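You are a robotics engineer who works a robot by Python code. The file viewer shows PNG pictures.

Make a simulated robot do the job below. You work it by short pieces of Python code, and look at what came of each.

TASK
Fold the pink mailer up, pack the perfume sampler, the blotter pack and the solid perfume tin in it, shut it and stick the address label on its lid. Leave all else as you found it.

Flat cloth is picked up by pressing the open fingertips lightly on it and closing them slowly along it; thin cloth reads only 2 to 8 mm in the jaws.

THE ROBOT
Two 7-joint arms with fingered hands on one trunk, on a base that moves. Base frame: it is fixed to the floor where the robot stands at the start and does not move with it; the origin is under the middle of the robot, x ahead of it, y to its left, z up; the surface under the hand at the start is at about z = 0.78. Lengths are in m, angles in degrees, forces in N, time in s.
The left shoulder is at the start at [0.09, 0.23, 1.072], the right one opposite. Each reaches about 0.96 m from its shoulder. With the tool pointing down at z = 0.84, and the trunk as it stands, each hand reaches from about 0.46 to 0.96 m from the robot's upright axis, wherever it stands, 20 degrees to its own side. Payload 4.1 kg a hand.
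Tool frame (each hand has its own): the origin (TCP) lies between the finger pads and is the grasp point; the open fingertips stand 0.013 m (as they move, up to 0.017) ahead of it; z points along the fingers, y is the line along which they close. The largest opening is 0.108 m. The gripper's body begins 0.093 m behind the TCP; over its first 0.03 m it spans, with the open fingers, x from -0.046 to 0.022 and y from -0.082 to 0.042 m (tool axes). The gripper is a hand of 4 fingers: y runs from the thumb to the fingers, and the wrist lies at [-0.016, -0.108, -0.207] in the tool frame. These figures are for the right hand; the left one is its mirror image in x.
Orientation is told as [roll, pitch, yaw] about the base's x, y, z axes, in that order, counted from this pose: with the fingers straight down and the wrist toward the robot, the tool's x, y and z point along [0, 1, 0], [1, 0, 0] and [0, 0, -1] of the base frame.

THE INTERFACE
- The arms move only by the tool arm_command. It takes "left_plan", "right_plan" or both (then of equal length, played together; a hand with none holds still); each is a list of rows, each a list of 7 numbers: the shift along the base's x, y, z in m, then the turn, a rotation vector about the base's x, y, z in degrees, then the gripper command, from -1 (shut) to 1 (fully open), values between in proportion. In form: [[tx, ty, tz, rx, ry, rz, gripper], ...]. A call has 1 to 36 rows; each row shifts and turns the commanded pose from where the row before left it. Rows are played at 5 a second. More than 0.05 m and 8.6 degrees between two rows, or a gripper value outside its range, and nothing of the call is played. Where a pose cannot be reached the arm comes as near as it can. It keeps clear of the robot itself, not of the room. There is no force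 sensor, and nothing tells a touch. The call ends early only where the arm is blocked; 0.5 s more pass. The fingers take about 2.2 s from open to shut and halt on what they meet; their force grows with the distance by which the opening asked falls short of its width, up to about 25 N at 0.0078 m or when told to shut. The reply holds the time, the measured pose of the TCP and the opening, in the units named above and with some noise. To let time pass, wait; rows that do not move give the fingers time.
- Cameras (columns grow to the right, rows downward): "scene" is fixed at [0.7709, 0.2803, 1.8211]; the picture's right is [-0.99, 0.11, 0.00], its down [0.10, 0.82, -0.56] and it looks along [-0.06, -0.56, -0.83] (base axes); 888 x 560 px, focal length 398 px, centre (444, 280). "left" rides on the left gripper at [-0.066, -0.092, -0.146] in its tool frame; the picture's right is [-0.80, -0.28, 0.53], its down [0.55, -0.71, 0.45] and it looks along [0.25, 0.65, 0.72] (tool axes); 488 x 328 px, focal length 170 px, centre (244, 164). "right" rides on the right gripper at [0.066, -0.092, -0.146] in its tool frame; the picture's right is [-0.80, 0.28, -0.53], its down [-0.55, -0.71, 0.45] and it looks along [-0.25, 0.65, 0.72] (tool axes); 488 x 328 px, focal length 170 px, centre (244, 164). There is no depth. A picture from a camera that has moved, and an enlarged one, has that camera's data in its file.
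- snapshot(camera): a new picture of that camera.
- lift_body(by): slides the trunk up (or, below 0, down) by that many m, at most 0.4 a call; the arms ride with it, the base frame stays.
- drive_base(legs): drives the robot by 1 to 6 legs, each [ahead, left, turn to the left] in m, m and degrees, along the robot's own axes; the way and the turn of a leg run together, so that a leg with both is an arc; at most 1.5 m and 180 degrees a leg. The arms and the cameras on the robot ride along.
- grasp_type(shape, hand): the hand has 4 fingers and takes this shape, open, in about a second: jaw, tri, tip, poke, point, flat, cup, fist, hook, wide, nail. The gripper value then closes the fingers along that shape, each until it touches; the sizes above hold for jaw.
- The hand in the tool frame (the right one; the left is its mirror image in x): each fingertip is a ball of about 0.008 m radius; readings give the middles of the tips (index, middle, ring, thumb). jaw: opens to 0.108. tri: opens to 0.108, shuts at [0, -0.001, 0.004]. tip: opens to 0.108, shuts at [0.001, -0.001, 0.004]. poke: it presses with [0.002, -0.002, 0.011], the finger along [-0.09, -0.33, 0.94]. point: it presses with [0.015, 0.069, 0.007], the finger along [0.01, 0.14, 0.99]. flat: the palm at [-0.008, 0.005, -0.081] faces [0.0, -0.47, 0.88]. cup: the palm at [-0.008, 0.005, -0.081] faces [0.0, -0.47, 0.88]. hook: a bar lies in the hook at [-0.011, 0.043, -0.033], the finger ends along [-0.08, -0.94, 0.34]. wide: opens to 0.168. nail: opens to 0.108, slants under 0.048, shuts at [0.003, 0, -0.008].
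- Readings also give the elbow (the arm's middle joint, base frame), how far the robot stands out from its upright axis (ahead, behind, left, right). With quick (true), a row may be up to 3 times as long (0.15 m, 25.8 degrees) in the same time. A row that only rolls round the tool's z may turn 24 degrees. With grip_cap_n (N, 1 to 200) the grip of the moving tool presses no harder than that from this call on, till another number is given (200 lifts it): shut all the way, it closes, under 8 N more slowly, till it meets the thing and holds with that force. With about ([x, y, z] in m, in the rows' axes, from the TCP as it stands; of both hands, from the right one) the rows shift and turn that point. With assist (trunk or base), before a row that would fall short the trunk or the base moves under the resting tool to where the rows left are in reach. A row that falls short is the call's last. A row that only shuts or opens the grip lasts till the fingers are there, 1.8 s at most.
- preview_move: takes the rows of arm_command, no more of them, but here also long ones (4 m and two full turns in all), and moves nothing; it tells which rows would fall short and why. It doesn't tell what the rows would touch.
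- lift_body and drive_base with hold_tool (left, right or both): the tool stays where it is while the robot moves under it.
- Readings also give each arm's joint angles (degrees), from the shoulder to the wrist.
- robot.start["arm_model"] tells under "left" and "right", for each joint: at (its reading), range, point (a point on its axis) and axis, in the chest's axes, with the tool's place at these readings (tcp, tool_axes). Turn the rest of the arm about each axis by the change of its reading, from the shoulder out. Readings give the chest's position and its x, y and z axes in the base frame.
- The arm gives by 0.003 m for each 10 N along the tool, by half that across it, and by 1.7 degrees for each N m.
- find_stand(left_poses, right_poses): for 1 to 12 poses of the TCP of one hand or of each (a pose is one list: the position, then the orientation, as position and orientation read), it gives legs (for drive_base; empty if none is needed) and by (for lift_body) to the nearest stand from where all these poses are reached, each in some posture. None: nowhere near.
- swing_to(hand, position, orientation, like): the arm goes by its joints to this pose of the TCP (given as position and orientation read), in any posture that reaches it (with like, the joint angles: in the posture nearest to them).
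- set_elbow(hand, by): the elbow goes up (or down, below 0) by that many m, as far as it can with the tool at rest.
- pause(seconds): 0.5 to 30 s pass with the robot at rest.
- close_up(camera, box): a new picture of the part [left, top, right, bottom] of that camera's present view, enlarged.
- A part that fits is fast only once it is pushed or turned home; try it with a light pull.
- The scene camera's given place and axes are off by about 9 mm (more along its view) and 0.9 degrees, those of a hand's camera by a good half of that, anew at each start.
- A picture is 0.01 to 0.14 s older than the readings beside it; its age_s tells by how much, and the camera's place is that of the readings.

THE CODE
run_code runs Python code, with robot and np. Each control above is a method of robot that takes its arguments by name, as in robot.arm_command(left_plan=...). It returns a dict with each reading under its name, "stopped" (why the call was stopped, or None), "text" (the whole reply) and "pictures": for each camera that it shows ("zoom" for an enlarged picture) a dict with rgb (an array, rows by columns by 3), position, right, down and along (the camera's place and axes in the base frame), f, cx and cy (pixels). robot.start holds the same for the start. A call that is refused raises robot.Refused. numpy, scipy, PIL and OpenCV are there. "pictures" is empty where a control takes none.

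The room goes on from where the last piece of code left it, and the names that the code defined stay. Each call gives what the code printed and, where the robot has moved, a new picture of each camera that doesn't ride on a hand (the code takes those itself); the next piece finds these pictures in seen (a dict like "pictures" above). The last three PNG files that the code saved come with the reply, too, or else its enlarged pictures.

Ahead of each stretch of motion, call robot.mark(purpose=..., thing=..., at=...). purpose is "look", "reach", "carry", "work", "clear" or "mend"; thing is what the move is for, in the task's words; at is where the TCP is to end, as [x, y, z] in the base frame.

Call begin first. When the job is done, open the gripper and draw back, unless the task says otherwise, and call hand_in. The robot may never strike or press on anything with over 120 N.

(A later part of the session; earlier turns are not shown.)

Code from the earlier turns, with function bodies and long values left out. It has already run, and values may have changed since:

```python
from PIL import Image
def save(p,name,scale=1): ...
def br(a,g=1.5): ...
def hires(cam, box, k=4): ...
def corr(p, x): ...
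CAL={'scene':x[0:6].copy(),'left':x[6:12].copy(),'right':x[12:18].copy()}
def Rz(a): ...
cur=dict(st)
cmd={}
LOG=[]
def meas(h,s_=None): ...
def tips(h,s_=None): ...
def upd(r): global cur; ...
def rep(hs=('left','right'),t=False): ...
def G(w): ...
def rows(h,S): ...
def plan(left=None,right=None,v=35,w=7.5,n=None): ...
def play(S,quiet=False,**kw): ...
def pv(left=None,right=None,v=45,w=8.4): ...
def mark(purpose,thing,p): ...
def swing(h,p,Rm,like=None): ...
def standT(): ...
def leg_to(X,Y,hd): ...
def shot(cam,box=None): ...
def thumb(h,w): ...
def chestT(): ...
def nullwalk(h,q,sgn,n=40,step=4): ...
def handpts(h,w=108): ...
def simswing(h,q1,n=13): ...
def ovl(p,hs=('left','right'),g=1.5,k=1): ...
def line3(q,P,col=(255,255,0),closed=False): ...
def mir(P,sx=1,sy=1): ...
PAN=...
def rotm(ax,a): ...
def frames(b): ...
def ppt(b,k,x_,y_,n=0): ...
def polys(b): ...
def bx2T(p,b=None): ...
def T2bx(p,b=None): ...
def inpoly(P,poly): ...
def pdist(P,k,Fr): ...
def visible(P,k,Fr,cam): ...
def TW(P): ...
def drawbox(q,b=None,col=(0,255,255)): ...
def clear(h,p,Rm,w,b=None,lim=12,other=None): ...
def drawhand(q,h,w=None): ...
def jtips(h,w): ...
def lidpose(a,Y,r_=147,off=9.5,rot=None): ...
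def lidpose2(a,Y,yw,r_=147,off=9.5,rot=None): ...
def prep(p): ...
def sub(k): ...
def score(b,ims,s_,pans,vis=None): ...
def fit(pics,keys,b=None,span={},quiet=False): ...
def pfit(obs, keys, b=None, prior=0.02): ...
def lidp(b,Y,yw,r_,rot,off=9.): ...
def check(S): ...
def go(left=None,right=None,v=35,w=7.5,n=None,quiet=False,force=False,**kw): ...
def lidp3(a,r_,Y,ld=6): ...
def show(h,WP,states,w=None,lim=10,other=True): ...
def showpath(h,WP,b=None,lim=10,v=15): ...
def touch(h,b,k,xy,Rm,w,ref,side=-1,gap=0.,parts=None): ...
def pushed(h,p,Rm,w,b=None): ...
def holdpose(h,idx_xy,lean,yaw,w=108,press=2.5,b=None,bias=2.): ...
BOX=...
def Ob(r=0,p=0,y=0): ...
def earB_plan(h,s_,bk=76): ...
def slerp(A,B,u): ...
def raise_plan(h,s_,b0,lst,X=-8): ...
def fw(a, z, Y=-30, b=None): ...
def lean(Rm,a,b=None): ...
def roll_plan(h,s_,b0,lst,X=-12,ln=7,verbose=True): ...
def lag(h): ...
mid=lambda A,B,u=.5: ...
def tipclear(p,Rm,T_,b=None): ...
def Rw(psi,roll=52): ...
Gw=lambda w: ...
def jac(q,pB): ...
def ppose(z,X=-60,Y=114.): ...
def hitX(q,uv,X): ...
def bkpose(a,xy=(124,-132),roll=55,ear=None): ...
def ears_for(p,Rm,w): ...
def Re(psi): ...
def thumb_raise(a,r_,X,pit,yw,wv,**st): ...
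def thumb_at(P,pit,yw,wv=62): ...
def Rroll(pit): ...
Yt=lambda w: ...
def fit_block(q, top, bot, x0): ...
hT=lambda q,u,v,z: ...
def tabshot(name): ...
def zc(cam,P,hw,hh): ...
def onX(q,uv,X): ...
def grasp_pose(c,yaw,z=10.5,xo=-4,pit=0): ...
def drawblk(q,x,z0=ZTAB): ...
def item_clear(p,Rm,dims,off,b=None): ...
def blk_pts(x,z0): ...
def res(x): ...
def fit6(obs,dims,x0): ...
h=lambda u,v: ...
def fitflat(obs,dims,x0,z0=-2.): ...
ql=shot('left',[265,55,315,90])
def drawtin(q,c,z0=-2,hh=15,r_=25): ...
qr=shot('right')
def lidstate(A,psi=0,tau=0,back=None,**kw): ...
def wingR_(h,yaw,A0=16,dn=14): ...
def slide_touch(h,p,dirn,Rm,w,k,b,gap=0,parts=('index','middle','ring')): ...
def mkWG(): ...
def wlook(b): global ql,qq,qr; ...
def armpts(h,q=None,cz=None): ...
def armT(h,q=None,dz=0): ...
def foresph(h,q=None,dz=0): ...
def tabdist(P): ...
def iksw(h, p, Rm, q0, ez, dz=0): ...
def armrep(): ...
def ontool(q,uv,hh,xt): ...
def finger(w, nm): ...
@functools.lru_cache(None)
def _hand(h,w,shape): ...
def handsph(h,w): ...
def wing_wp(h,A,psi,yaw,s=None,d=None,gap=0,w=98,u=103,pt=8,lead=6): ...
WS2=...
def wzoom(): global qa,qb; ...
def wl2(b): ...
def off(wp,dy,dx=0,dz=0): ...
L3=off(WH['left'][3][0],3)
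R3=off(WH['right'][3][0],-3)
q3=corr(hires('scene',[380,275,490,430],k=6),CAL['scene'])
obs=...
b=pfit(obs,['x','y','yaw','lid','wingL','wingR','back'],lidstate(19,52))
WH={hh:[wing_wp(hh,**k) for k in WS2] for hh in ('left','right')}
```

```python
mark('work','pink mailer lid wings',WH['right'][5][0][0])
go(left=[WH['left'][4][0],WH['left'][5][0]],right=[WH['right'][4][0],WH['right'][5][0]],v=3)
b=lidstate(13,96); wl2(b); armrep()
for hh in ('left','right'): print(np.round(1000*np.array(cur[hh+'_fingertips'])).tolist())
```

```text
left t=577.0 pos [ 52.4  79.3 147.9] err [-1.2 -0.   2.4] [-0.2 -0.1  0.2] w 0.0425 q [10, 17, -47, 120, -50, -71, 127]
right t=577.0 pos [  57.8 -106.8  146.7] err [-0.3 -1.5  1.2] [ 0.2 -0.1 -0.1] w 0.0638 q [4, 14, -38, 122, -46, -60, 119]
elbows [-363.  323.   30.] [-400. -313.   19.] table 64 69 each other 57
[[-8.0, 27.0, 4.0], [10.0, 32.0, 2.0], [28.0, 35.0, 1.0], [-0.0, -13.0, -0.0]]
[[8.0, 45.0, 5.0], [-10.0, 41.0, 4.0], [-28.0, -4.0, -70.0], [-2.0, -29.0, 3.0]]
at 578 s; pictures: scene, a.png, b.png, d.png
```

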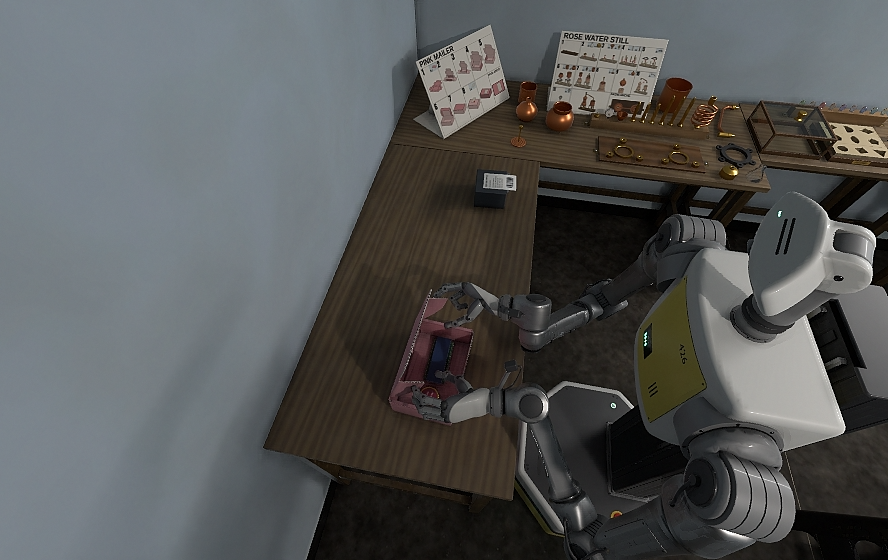

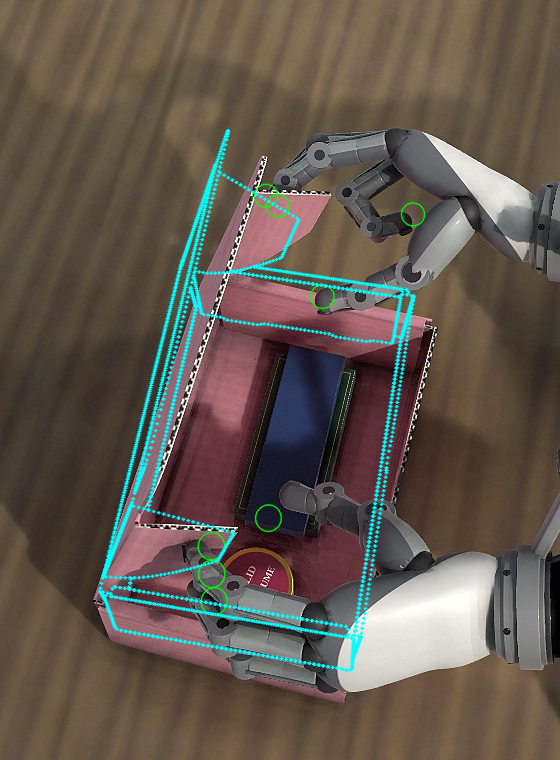

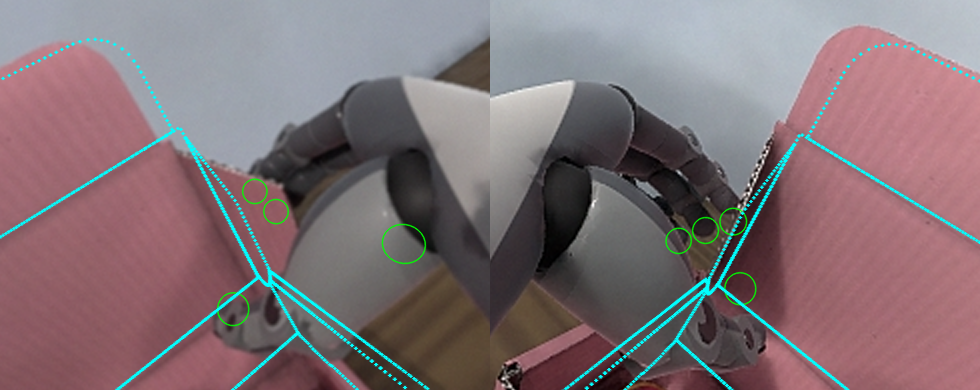

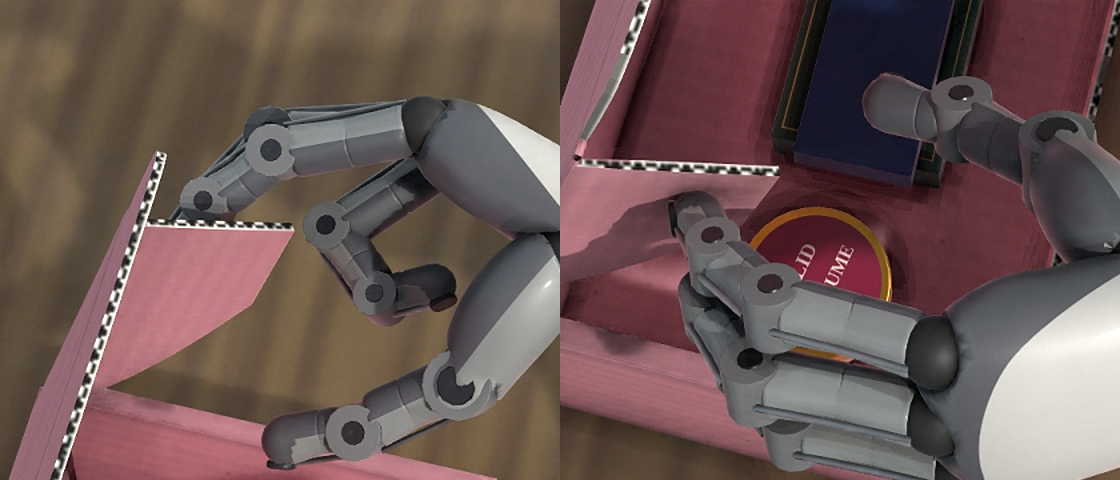

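```python
r_=robot.snapshot(camera='left'); print([k for k in r_.keys()])
print(r_['text'][:1500])
qr=shot('right'); ql=shot('left')
save(ovl(qr,k=2,hs=()),'a.png'); save(ovl(ql,k=2,hs=()),'b.png'); 
q3=corr(hires('scene',[380,275,490,430],k=6),CAL['scene']); Image.fromarray(br(q3['rgb'],1.8)).save('c.png')
```

```text
['stopped', 'text', 'taken', 'pictures']
taken
at 578 s; pictures: a.png, b.png, c.png
```

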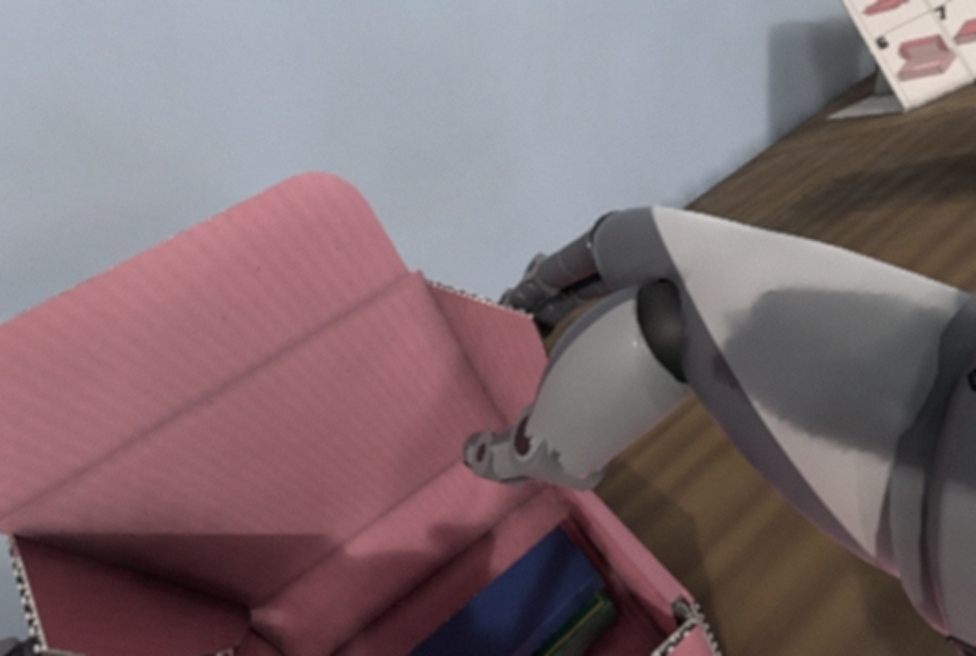

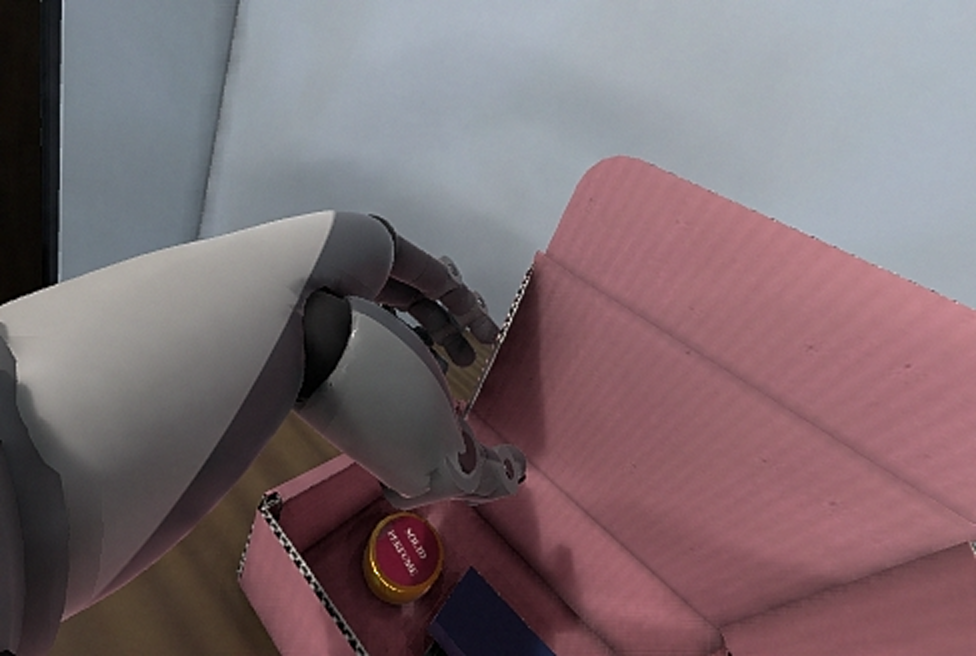

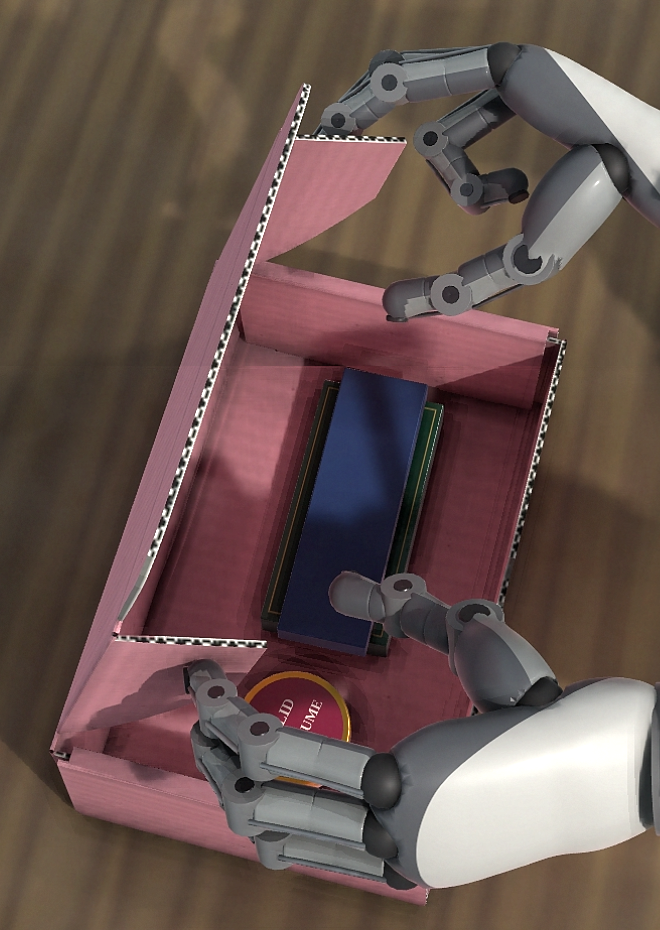

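```python
obs=[(qr,'wingR',(268.2,-171.2),h(533,317)),(qr,'lid',(297,-110),h(421,270)),(qr,'front',(-147,-118),h(697,607)),(qr,'lid',(297,110),h(5,533)),(qr,'wingL',(268.2,171.2),h(44,650)),
(ql,'lid',(297,110),h(536,251)),(ql,'front',(-147,118),h(261,502)),
(q3,'wingL',(268.2,171.2),(267,644)),(q3,'wingR',(268.2,-171.2),(406,140)),(q3,'wingR',(213,-171.2),(375,201)),(q3,'lid',(297,110),(116,633)),(q3,'front',(-147,-118),(564,341)),(q3,'back',(147.5,118),(54,755)),(q3,'back',(147.5,-118),(217,261))]
b=pfit(obs,['x','y','yaw','lid','wingL','wingR','back'],dict(lidstate(13,90),y=5,yaw=-4))
print('A',b['lid']+b['back']-90)
q=dict(q3,rgb=np.ascontiguousarray(br(q3['rgb'],1.8))); drawbox(q,b); save(q,'a.png')
for hh,sg,k in (('left',1,'wingL'),('right',-1,'wingR')):
    p_,R_=cmd[hh]; 
    for w_ in (54,64): print(hh,w_,clear(hh,p_,R_,w_,b,14))
    c=ppt(b,k,268.2,171.2*sg); print(' corner tool',np.round((c-p_)@R_), 'corner2',np.round((ppt(b,k,213,171.2*sg)-p_)@R_))
print(LOG[-1]['text'][:1200])
```

```text
{'x': 59.2, 'y': 2.8, 'yaw': -3.3, 'lid': 18.0, 'wingL': 111.5, 'wingR': 59.7, 'back': 87.0} res mm [0.6 0.6 3.2 8.2 3.  4.1 7.  3.  1.8 1.1 1.6 1.3 0.8 1.4]
A 14.96851523114583
left 54 index/wingL -3
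left 64 index/wingL -0
 corner tool [-20.  17. -12.] corner2 [25. 13. 20.]
right 54 index/wingR -5
right 64 index/wingR -1
 corner tool [ 10.  25. -34.] corner2 [-36.  22.  -3.]
time: 577.0
left_position: [0.7763, -0.0404, 0.9309]
left_orientation: [-67.5, -12.9, 36.9]
left_grip_width: 0.0425
left_shape: jaw
left_fingertips: [[-0.0077, 0.0269, 0.0037], [0.0098, 0.0315, 0.0023], [0.0281, 0.0349, 0.0006], [-0.0004, -0.013, -0.0002]]
left_joint angles: [10.2, 16.8, -47.3, 120.3, -50.1, -70.8, 127.4]
left_elbow: [0.4568, 0.3203, 0.813]
right_position: [0.7235, -0.2189, 0.9297]
right_orientation: [67.5, -12.8, -70.3]
right_grip_width: 0.0638
right_shape: tri
right_fingertips: [[0.0079, 0.0454, 0.005], [-0.0095, 0.0406, 0.004], [-0.0275, -0.0045, -0.0705], [-0.0015, -0.0288, 0.0031]]
right_joint angles: [4.2, 14.1, -38.2, 122.2, -45.9, -60.1, 119.0]
right_elbow: [0.2242, -0.2721, 0.8021]
left joints allow a turn about the tool's z of: [270.0, -50.0]
right joints allow a turn about the tool's z of: [40.0, -310.0]
trunk travel left (down, up): [-0.682, 0.258]
robot x, y, heading: [0.2034, 0.0623, -17.9]
stands out: [0.627, 0.289, 0.399, 0.388]
chest position: [0.2053, 0.0605, 1.1752]
chest axes: [[0.952, -0.3062, -0.0025], [0.3062, 0.952, 0.0001], [0.0024, -0.0009, 1.0]]
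at 578 s; pictures: a.png
```

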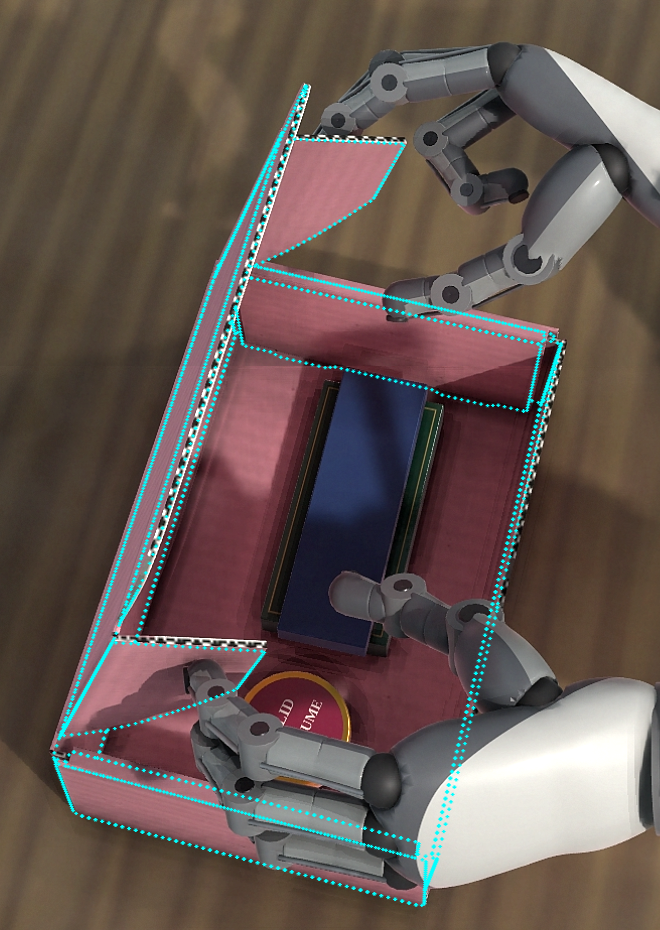

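```python
upd(robot.pause(seconds=0.5)); rep()
for hh,sg,k in (('left',1,'wingL'),('right',-1,'wingR')):
    print(hh,np.round(1000*np.array(cur[hh+'_fingertips'])).tolist(),np.round(jtips(hh,54)).tolist())
    Fr=frames(b); print('  on wing (u,d,n):',[np.round(((P-Fr[k][1])@Fr[k][0])*[1,sg,1]-[147.5,110,0]).tolist() for P in tips(hh)])
wl2(b)
```

```text
left t=578.3 pos [ 52.3  79.2 148. ] err [-1.3 -0.1  2.5] [-0.2 -0.2  0.2] w 0.0546 q [10, 17, -47, 120, -50, -71, 127]
right t=578.3 pos [  57.6 -106.5  146.9] err [-0.5 -1.1  1.4] [ 0.2 -0.2  0.2] w 0.0549 q [4, 14, -38, 122, -46, -60, 119]
left [[-8.0, 35.0, 4.0], [10.0, 34.0, 4.0], [28.0, 35.0, 1.0], [3.0, -35.0, 3.0]] [[-9.0, 34.0, 4.0], [10.0, 35.0, 4.0], [28.0, 35.0, 0.0], [3.0, -35.0, 2.0]]
  on wing (u,d,n): [[107.0, 43.0, -6.0], [91.0, 49.0, -15.0], [79.0, 54.0, -27.0], [92.0, 103.0, 28.0]]
right [[8.0, 36.0, 4.0], [-10.0, 35.0, 4.0], [-27.0, -7.0, -59.0], [-3.0, -35.0, 2.0]] [[9.0, 34.0, 4.0], [-10.0, 35.0, 4.0], [-28.0, 35.0, 0.0], [-3.0, -35.0, 2.0]]
  on wing (u,d,n): [[100.0, 29.0, -6.0], [85.0, 39.0, -8.0], [104.0, 109.0, 21.0], [88.0, 52.0, 61.0]]
at 578 s; pictures: scene, a.png, b.png, d.png
```

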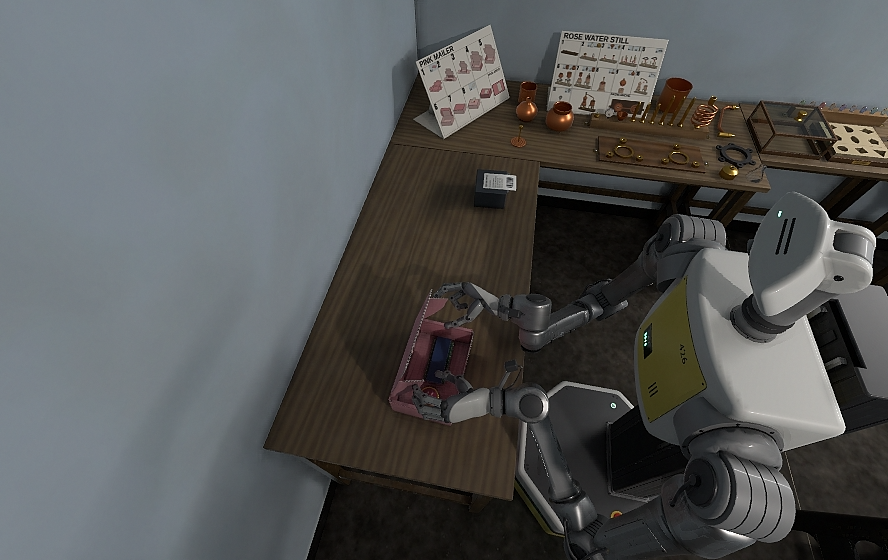

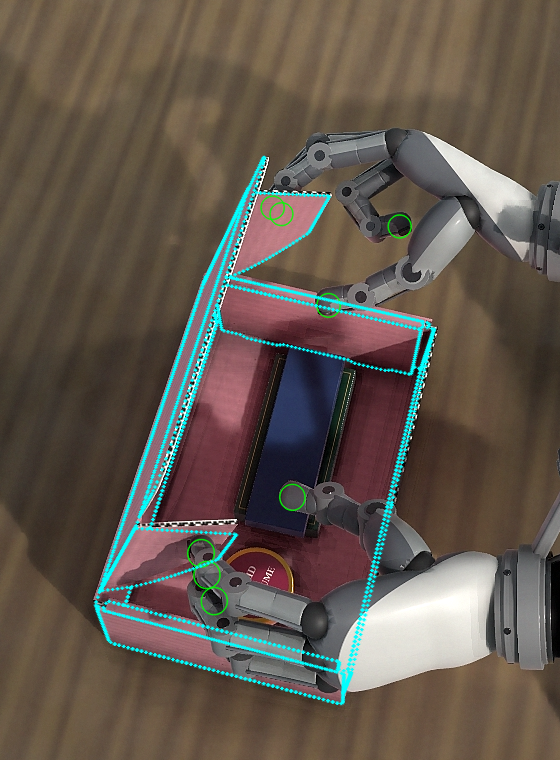

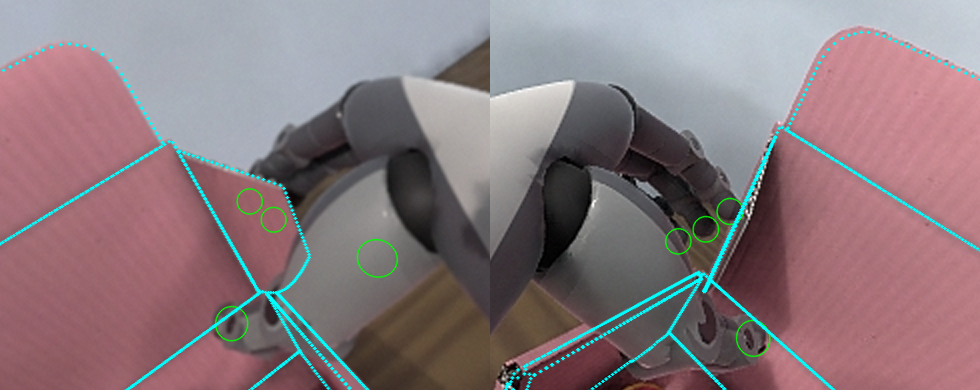

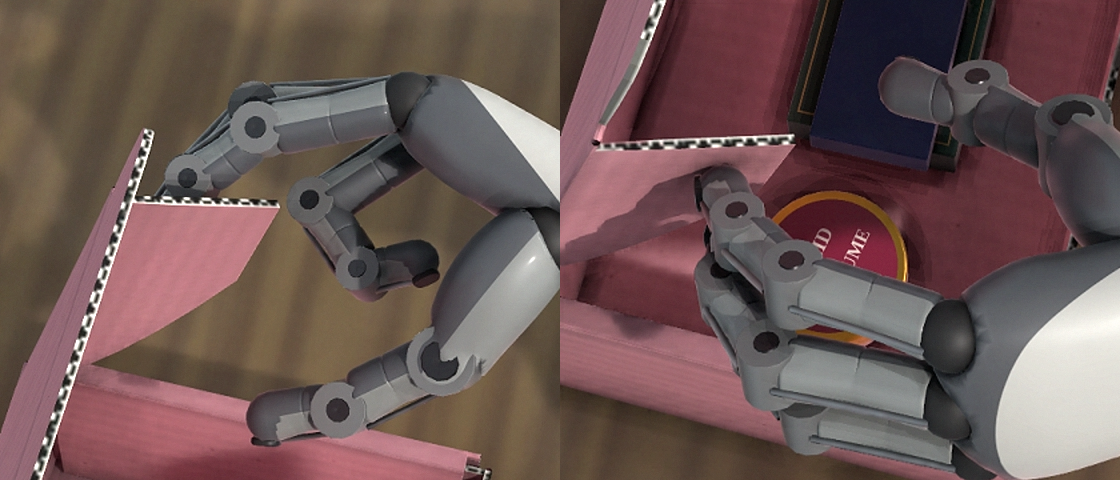

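```python
q3=corr(hires('scene',[380,275,490,430],k=6),CAL['scene']); q=dict(q3,rgb=np.ascontiguousarray(br(q3['rgb'],1.8))); b2=dict(b,wingL=116,wingR=62); drawbox(q,b2); save(q,'a.png')
BOX.update(x=b['x'],y=b['y'],yaw=b['yaw'])
kL=[dict(A=15,psi=104,yaw=35,d=35,w=54,pt=20,gap=1),dict(A=15,psi=101,yaw=35,d=24,w=54,pt=20),dict(A=14,psi=101,yaw=35,d=24,w=54,pt=20),dict(A=14,psi=101,yaw=35,d=24,w=54,pt=20)]
kR=[dict(A=15,psi=55,yaw=33,d=37,w=54,pt=20,gap=1),dict(A=15,psi=56,yaw=31,d=48,w=54,pt=20),dict(A=14,psi=77,yaw=32,d=48,w=54,pt=20),dict(A=14,psi=99,yaw=35,d=47,w=54,pt=20)]
WL=[wing_wp('left',**k) for k in kL]; WR=[wing_wp('right',**k) for k in kR]
for hh,W_ in (('left',WL),('right',WR)):
    print(hh,np.round(cmd[hh][0]))
    for (p_,R_,g),bb in W_: print('  ',np.round(p_),round(float(np.degrees(np.arccos((np.trace(R_@cmd[hh][1].T)-1)/2))),1),clear(hh,p_,R_,54,bb,14))
```

```text
left [ 54.  79. 145.]
   [ 59.  92. 145.] 4.6 index/wingL 1
   [ 70.  95. 148.] 4.6 index/wingL 0
   [ 72.  95. 149.] 4.6 index/wingL -0
   [ 72.  95. 149.] 4.6 index/wingL -0
right [  58. -105.  145.]
   [  59. -114.  148.] 7.0 index/wingR 1
   [  50. -118.  146.] 8.9 index/wingR 0
   [  42. -103.  144.] 7.8 index/wingR -0
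   [ 39. -86. 143.] 4.9 index/wingR -0
at 578 s; pictures: a.png
```

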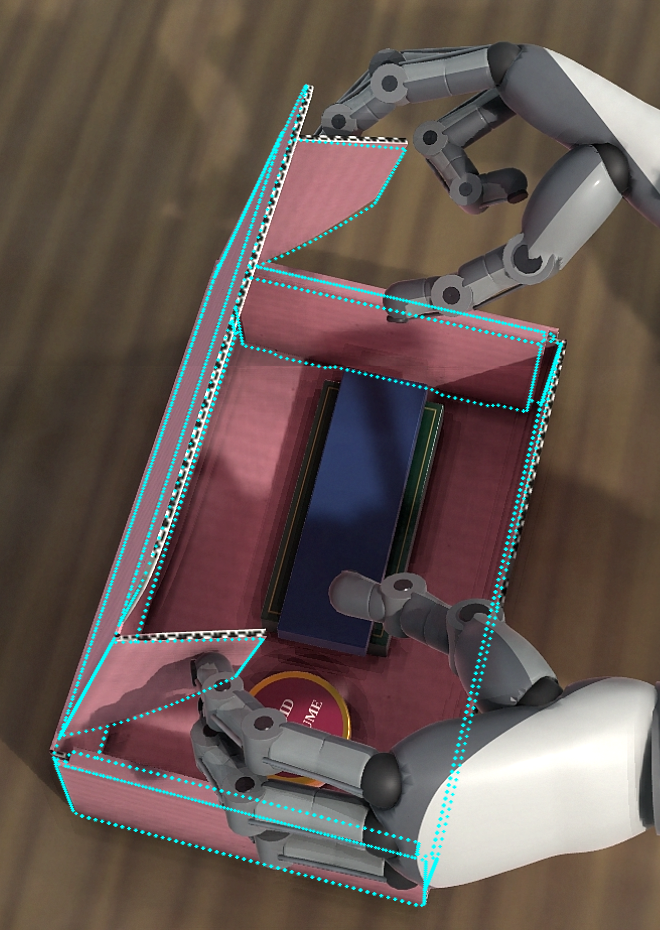

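```python
mark('mend','pink mailer lid wings',WR[1][0][0])
go(left=[WL[0][0],WL[1][0]],right=[WR[0][0],WR[1][0]],v=6)
def look3(b):
    global q3,qr,ql
    q3=corr(hires('scene',[380,275,490,430],k=6),CAL['scene']); q=ovl(q3,g=1.8); drawbox(q,b); save(q,'a.png')
    qr=shot('right'); q=ovl(qr,k=2); drawbox(q,b); A_=q['rgb'][100:656,200:800]
    ql=shot('left'); q=ovl(ql,k=2); drawbox(q,b); B_=q['rgb'][100:656,200:800]
    Image.fromarray(np.hstack([A_,B_])).save('b.png')
def onwing(b):
    Fr=frames(b)
    for hh,sg,k in (('left',1,'wingL'),('right',-1,'wingR')):
        print(hh,'on wing (u,d,n):',[np.round(((P-Fr[k][1])@Fr[k][0])*[1,sg,1]-[147.5,110,0]).tolist() for P in tips(hh)[:3]],np.round(1000*np.array(cur[hh+'_fingertips'])[:,1]))
b=dict(lidstate(15,56),wingL=101); look3(b); onwing(b)
```

```text
left t=579.9 pos [ 68.4  95.6 148.5] err [-1.6  0.8  0.7] [ 0.2 -0.1  0. ] w 0.0541 q [11, 22, -45, 121, -44, -65, 127]
right t=579.9 pos [  50.7 -118.   145.3] err [ 1.2 -0.3 -0.3] [-0.  -0.1  0.1] w 0.0531 q [5, 13, -41, 121, -54, -68, 124]
left on wing (u,d,n): [[103.0, 26.0, -9.0], [89.0, 32.0, -18.0], [76.0, 39.0, -30.0]] [ 34.  34.  35. -35.]
right on wing (u,d,n): [[103.0, 46.0, -8.0], [87.0, 58.0, -11.0], [106.0, 120.0, 32.0]] [ 33.  35.  -7. -35.]
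at 580 s; pictures: scene, a.png, b.png
```

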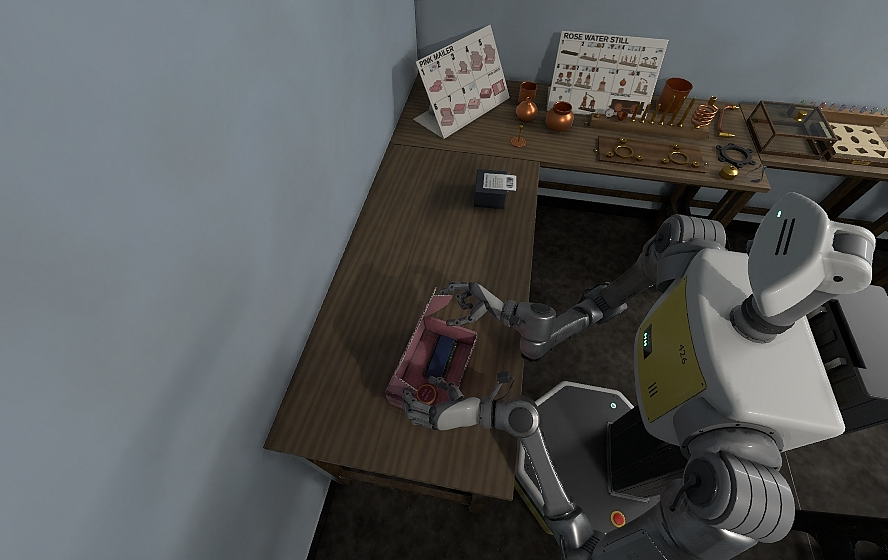

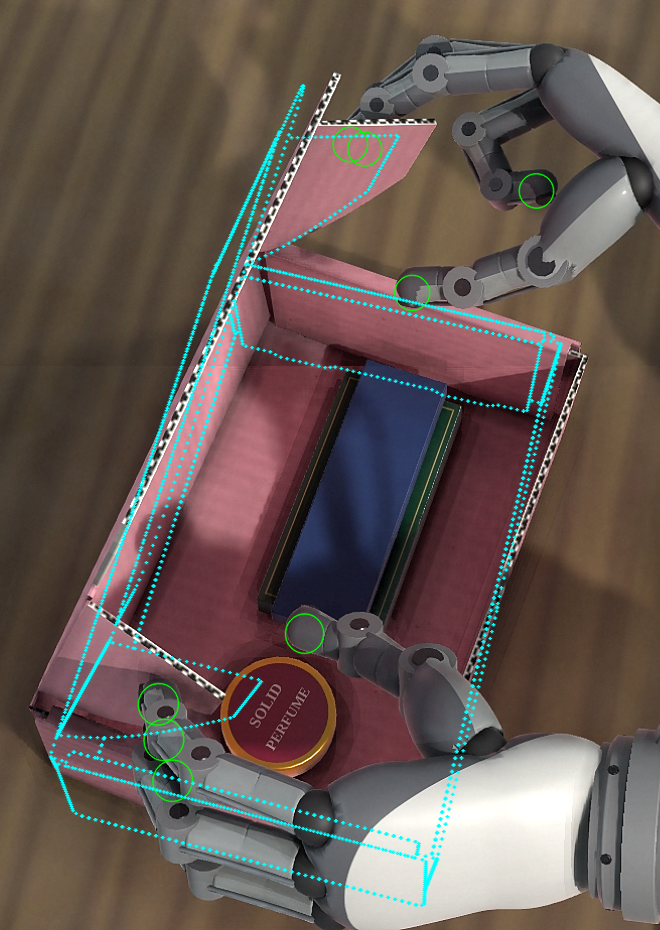

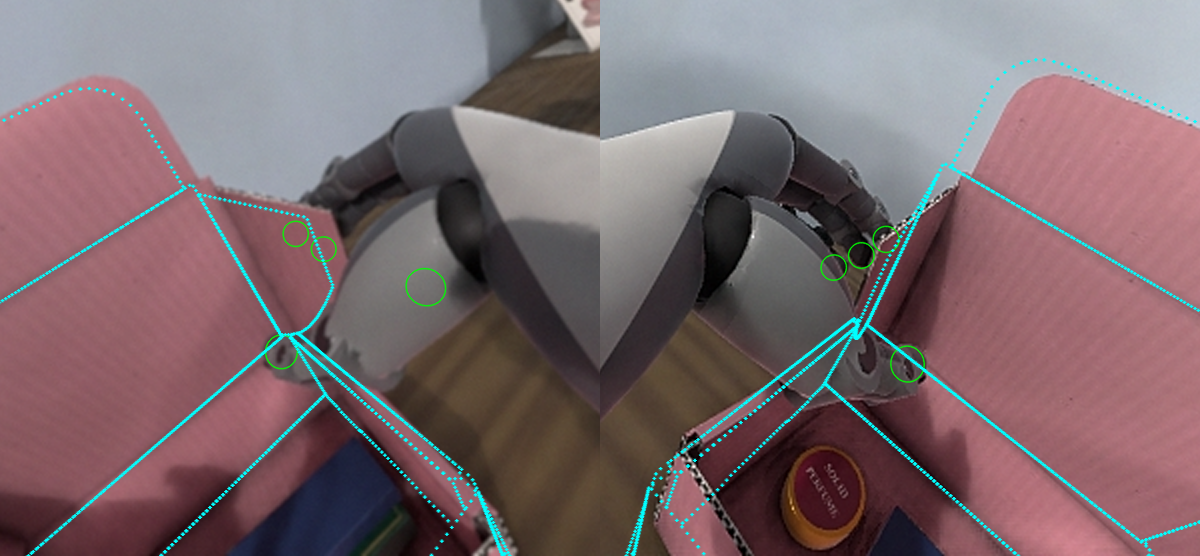

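```python
hb=lambda u,v,o=0:h(u-o+200,v+100)
obs=[(qr,'wingR',(268.2,-171.2),hb(330,210)),(qr,'lid',(297,-110),hb(209,177)),
(ql,'lid',(297,110),hb(963,172,600)),(ql,'front',(-147,118),hb(681,437,600)),(ql,'wingL',(268.2,171.2),hb(881,240,600)),
(q3,'wingL',(268.2,171.2),(224,697)),(q3,'wingR',(268.2,-171.2),(436,122)),(q3,'wingR',(213,-171.2),(398,187)),(q3,'lid',(297,110),(88,598)),(q3,'front',(-147,-118),(585,356)),(q3,'back',(147.5,118),(32,710))]
b=pfit(obs,['x','y','yaw','lid','wingL','wingR','back'],dict(b,yaw=-11,wingL=88))
print('A',b['lid']+b['back']-90); look3(b); onwing(b); armrep()
```

```text
{'x': 61.7, 'y': -1.1, 'yaw': -10.2, 'lid': 17.3, 'wingL': 88.5, 'wingR': 51.0, 'back': 87.7} res mm [0.6 0.4 0.5 4.1 1.  1.1 2.3 4.  2.2 2.7 2.3]
A 15.040872860873975
left on wing (u,d,n): [[107.0, 42.0, -9.0], [93.0, 50.0, -16.0], [80.0, 61.0, -25.0]] [ 34.  34.  35. -35.]
right on wing (u,d,n): [[99.0, 30.0, -8.0], [82.0, 42.0, -11.0], [101.0, 105.0, 30.0]] [ 33.  35.  -7. -35.]
elbows [-356.  359.   39.] [-394. -303.   16.] table 60 67 each other 73
at 580 s; pictures: a.png, b.png
```

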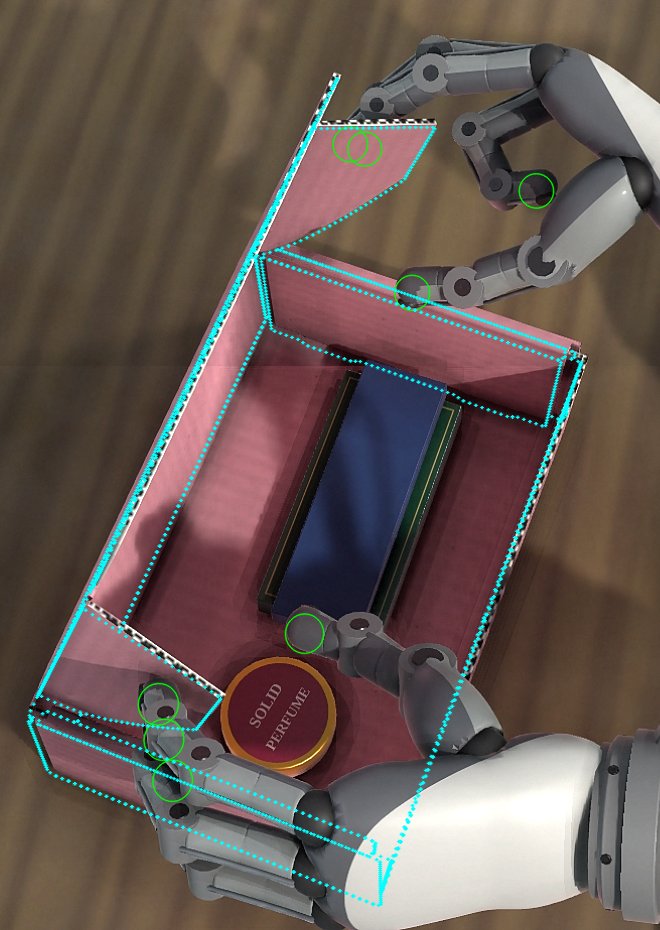

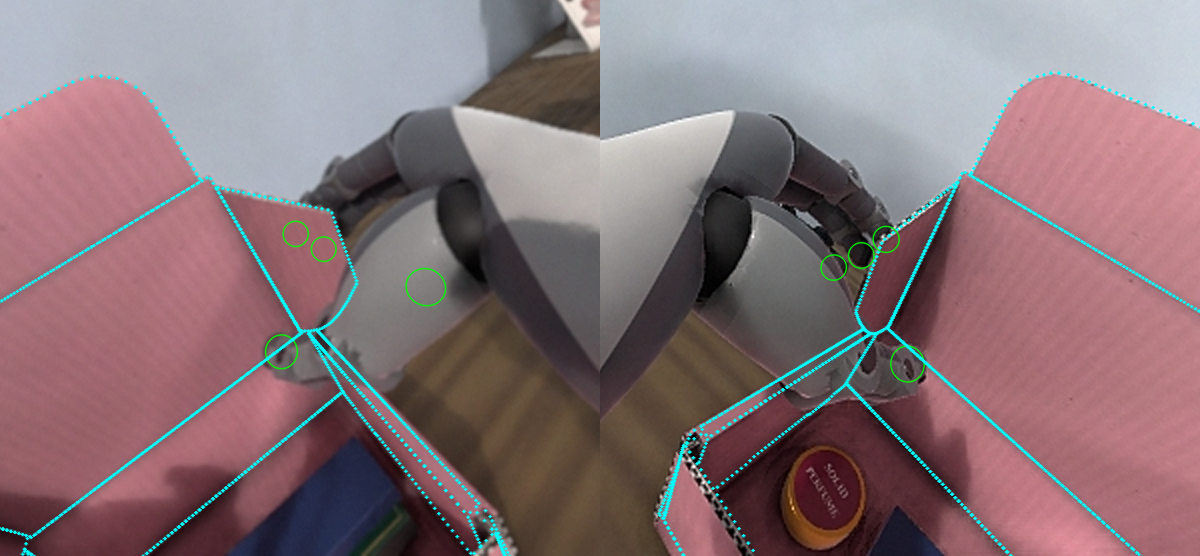

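```python
from scipy.optimize import brentq
BOX.update(x=b['x'],y=b['y'],yaw=b['yaw'])
def wst(A,pL,pR,tau=0): return dict(lidstate(A,0,tau),wingL=pL,wingR=pR)
def wcoord(h,bb,P):
    sg,k=(1,'wingL') if h=='left' else (-1,'wingR'); F_=frames(bb)[k]; return ((P-F_[1])@F_[0])*[1,sg,1]-[147.5,110,0]
def wpoint(h,bb,u,d,n=-8.5):
    sg,k=(1,'wingL') if h=='left' else (-1,'wingR'); F_=frames(bb)[k]; return F_[0]@np.array([147.5+u,(110+d)*sg,n])+F_[1]
def anchored(h,bb,A,yaw,pt,tip,u,d,dl=None,lead=6,w=54,n=-8.5):
    sg=1 if h=='left' else -1; t=jtips(h,w); R0=wingR_(h,yaw,A0=A,dn=A+pt)
    if dl is not None:
        f=lambda L:(lambda Rm:wcoord(h,bb,Rm@t[1])[2]-wcoord(h,bb,Rm@t[0])[2]-dl)(R0@Rz(L*sg)); lead=brentq(f,-60,40)
    Rm=R0@Rz(lead*sg); p=wpoint(h,bb,u,d,n)-Rm@t[tip]
    return (p,Rm,G(w)),bb,lead
def showW(h,W_,lim=12):
    for (p_,R_,g),bb,L in W_:
        w_=54*(g+1); print('  ',np.round(p_),'lead %.0f'%L,'rot %.0f'%np.degrees(np.arccos(min(1,(np.trace(R_@cmd[h][1].T)-1)/2))),[np.round(wcoord(h,bb,p_+R_@t_)).tolist() for t_ in jtips(h,w_)[:2]],clear(h,p_,R_,w_,bb,lim))
S_=[wst(15,95,56),wst(15,100,65),wst(14.5,101,81),wst(14,101,98)]
WR=[anchored('right',S_[0],15,36,38,0,99,29.5,dl=0)]
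um,dm,_=wcoord('right',S_[0],WR[0][0][0]+WR[0][0][1]@jtips('right',54)[1]); print(um,dm)
WR+=[anchored('right',S_[1],15,34,36,1,um,dm-0.7,dl=3),anchored('right',S_[2],14.5,29,32,1,um,dm-2.2,dl=3),anchored('right',S_[3],14,25,29,1,um,dm-3.8,dl=2)]
WL=[anchored('left',S_[i],15,y_,20,0,107,d_) for i,(y_,d_) in enumerate([(32,40.5),(35,39.5),(37,39),(38,39)])]
print(np.round(cmd['right'][0])); showW('right',WR); print(np.round(cmd['left'][0])); showW('left',WL)
```

```text
87.96055301819024 44.99009716999254
[  50. -118.  146.]
   [  53. -111.  152.] lead -4 rot 22 [[99.0, 30.0, -8.0], [88.0, 45.0, -8.0]] index/wingR 0
   [  57. -106.  159.] lead -19 rot 31 [[99.0, 29.0, -11.0], [88.0, 44.0, -8.0]] middle/wingR 0
   [ 60. -96. 164.] lead -27 rot 40 [[100.0, 28.0, -12.0], [88.0, 43.0, -9.0]] middle/wingR 0
   [ 65. -87. 168.] lead -33 rot 49 [[100.0, 26.0, -11.0], [88.0, 41.0, -8.0]] middle/wingR 0
[ 70.  95. 148.]
   [ 68.  92. 148.] lead 6 rot 4 [[107.0, 41.0, -9.0], [92.0, 48.0, -17.0]] index/wingL 0
   [ 68.  90. 148.] lead 6 rot 7 [[107.0, 40.0, -9.0], [92.0, 45.0, -18.0]] index/wingL 0
   [ 68.  90. 148.] lead 6 rot 9 [[107.0, 39.0, -8.0], [92.0, 44.0, -19.0]] index/wingL 0
   [ 69.  90. 149.] lead 6 rot 10 [[107.0, 39.0, -8.0], [92.0, 44.0, -19.0]] index/wingL 0
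at 580 s; pictures: none, as the robot has not moved
```

```python
pv(left=[w_[0] for w_ in WL],right=[w_[0] for w_ in WR],v=5,w=4)
for (wr,bb,_),(wl,_,_) in zip(WR,WL): print(clear('right',wr[0],wr[1],54,bb,15,other=(wl[0],wl[1],54)))
q0=np.array(cur['right_joint angles'])
for (wr,bb,_),(wl,_,_) in zip(WR,WL):
    qR=iksw('right',wr[0],wr[1],q0,25); qL=iksw('left',wl[0],wl[1],np.array(cur['left_joint angles']),39); q0=qR
    print(np.round(qR),round(tabdist(foresph('right',qR))-42),round(np.linalg.norm(foresph('left',qL)[:,None]-foresph('right',qR),axis=2).min()-84))
print([ (j['range']) for j in robot.start['arm_model']['right']['joints']] if 'joints' in robot.start['arm_model']['right'] else robot.start['arm_model']['right'].keys())
```

```text
16 rows: every row is in reach
left fingertips at the last pose, as now bent (base frame): [[0.826, -0.03, 0.948], [0.827, -0.022, 0.932], [0.828, -0.011, 0.918], [0.764, -0.049, 0.921]]
right fingertips at the last pose, as now bent (base frame): [[0.732, -0.238, 0.944], [0.723, -0.228, 0.929], [0.676, -0.176, 0.965], [0.748, -0.172, 0.963]]
index/wingR 0
middle/wingR 0
middle/wingR 0
middle/wingR 0
[ 12.  -5. -34. 120. -50. -91. 101.] 78 54
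[  17.   -8.  -33.  117.  -49. -102.  114.] 73 59
[  19.   -9.  -33.  115.  -49. -106.  127.] 73 54
[  21.  -10.  -33.  113.  -48. -109.  138.] 73 50
dict_keys(['at', 'range', 'point', 'axis', 'slides', 'tcp', 'tool_axes'])
at 580 s; pictures: scene
```

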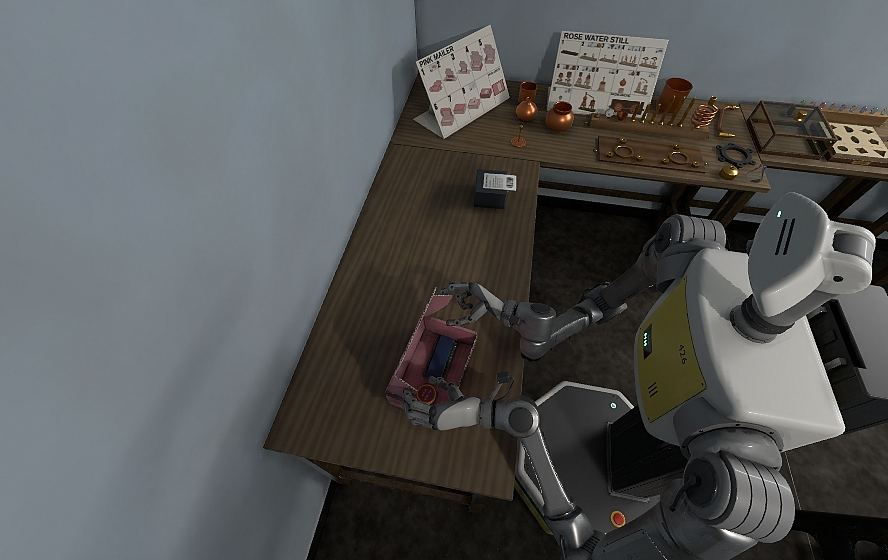

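```python
print(robot.start['arm_model']['right']['range'])
mark('work','pink mailer lid wings',WR[1][0][0])
go(left=[w_[0] for w_ in WL[:2]],right=[w_[0] for w_ in WR[:2]],v=5,w=4.5)
b=S_[1]; look3(b); onwing(b); armrep()
```

```text
[[-66.0, 170.0], [-23.0, 147.0], [-147.0, 147.0], [2.0, 144.0], [-164.0, 164.0], [-115.0, 115.0], [-172.0, 172.0]]
left t=582.3 pos [ 67.1  90.1 150.8] err [-0.5  0.4  3.1] [-0.1 -0.   0.1] w 0.0543 q [12, 26, -45, 122, -39, -60, 127]
right t=582.3 pos [  56.2 -107.2  160.6] err [-0.5 -1.5  1.7] [-0.1 -0.1  0. ] w 0.0545 q [20, -1, -38, 119, -44, -108, 119]
left on wing (u,d,n): [[110.0, 38.0, -9.0], [95.0, 46.0, -18.0], [82.0, 53.0, -29.0]] [ 35.  34.  35. -35.]
right on wing (u,d,n): [[101.0, 29.0, -13.0], [90.0, 43.0, -10.0], [137.0, 93.0, 28.0]] [ 34.  35.  -7. -35.]
elbows [-352.  384.   55.] [-297. -200.   43.] table 63 66 each other 60
at 582 s; pictures: scene, a.png, b.png
```

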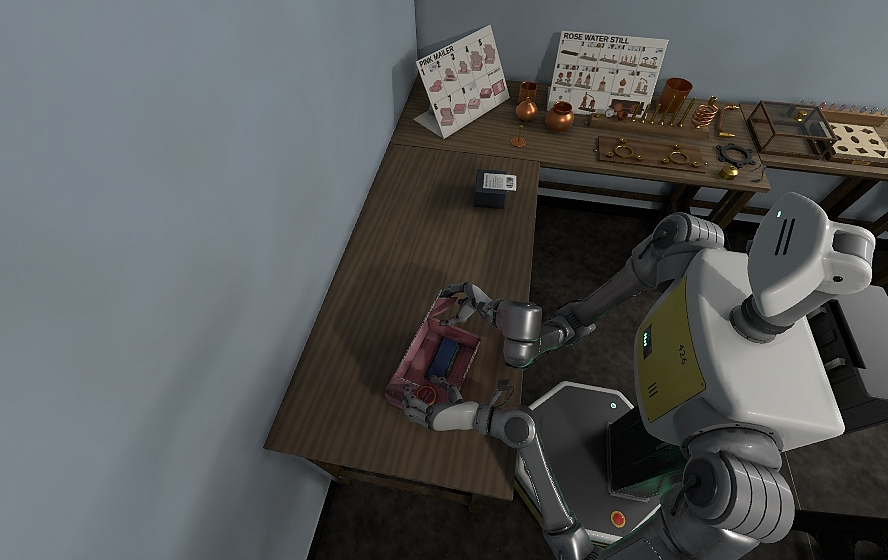

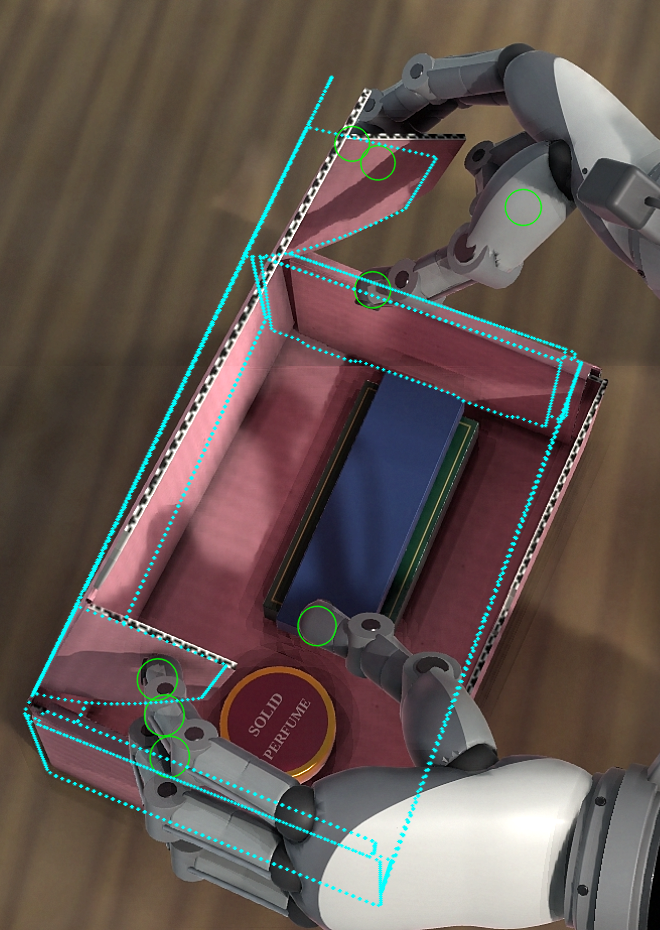

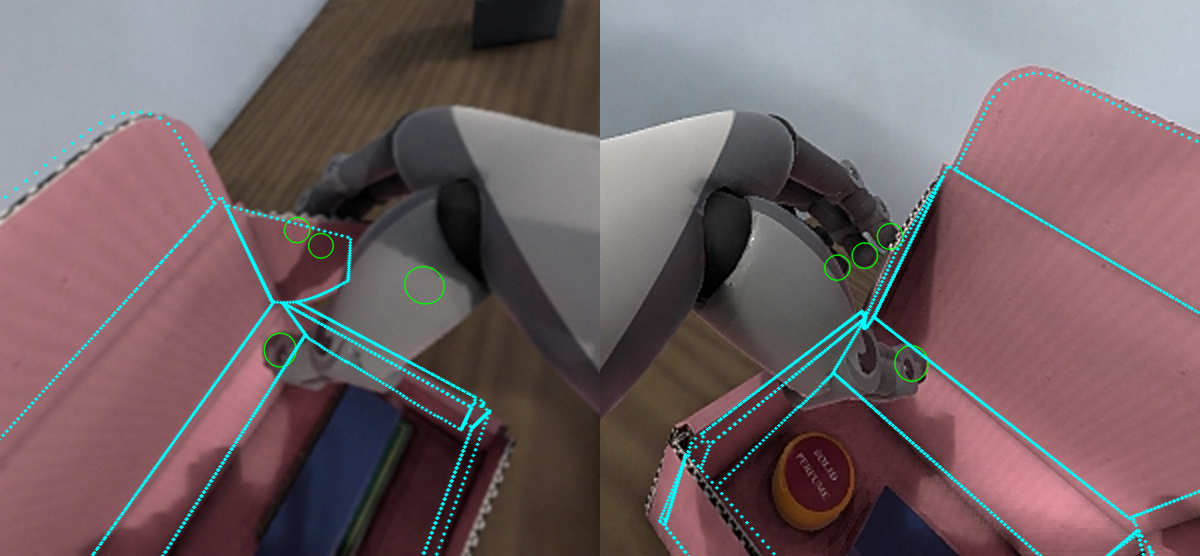

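```python
obs=[(qr,'lid',(297,-110),hb(226,199)),(qr,'front',(-147,-118),hb(513,436)),
(ql,'lid',(297,110),hb(946,164,600)),(ql,'front',(-147,118),hb(673,428,600)),
(q3,'wingL',(268.2,171.2),(235,664)),(q3,'wingR',(268.2,-171.2),(466,137)),(q3,'wingR',(213,-171.2),(428,199)),(q3,'lid',(297,110),(88,600)),(q3,'front',(-147,-118),(605,381)),(q3,'back',(147.5,118),(26,705))]
b=pfit(obs,['x','y','yaw','lid','wingL','wingR','back'],dict(b,yaw=-14,wingR=50))
print('A',b['lid']+b['back']-90); look3(b); onwing(b); BOX.update(x=b['x'],y=b['y'],yaw=b['yaw'])
print(np.round(finger(108,'index')),np.round(finger(98,'index')))
zr=zc('right',tips('right')[1],50,38); Image.fromarray(br(zr['rgb'],1.8)).save('c.png')
```

```text
{'x': 56.6, 'y': 3.2, 'yaw': -13.5, 'lid': 16.8, 'wingL': 104.3, 'wingR': 51.1, 'back': 87.7} res mm [5.8 2.7 0.9 6.5 2.4 3.  2.5 3.4 2.4 2.6]
A 14.515174670254979
left on wing (u,d,n): [[109.0, 37.0, -10.0], [94.0, 45.0, -18.0], [81.0, 51.0, -30.0]] [ 35.  34.  35. -35.]
right on wing (u,d,n): [[97.0, 21.0, -16.0], [86.0, 34.0, -10.0], [132.0, 76.0, 37.0]] [ 34.  35.  -7. -35.]
[[  9.  60.   4.]
 [ 10.  55. -13.]
 [ 10.  47. -39.]
 [ 12.  32. -87.]] [[  9.  56.   4.]
 [ 10.  56. -14.]
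 [ 10.  51. -41.]
 [ 12.  32. -87.]]
at 582 s; pictures: a.png, b.png, c.png
```

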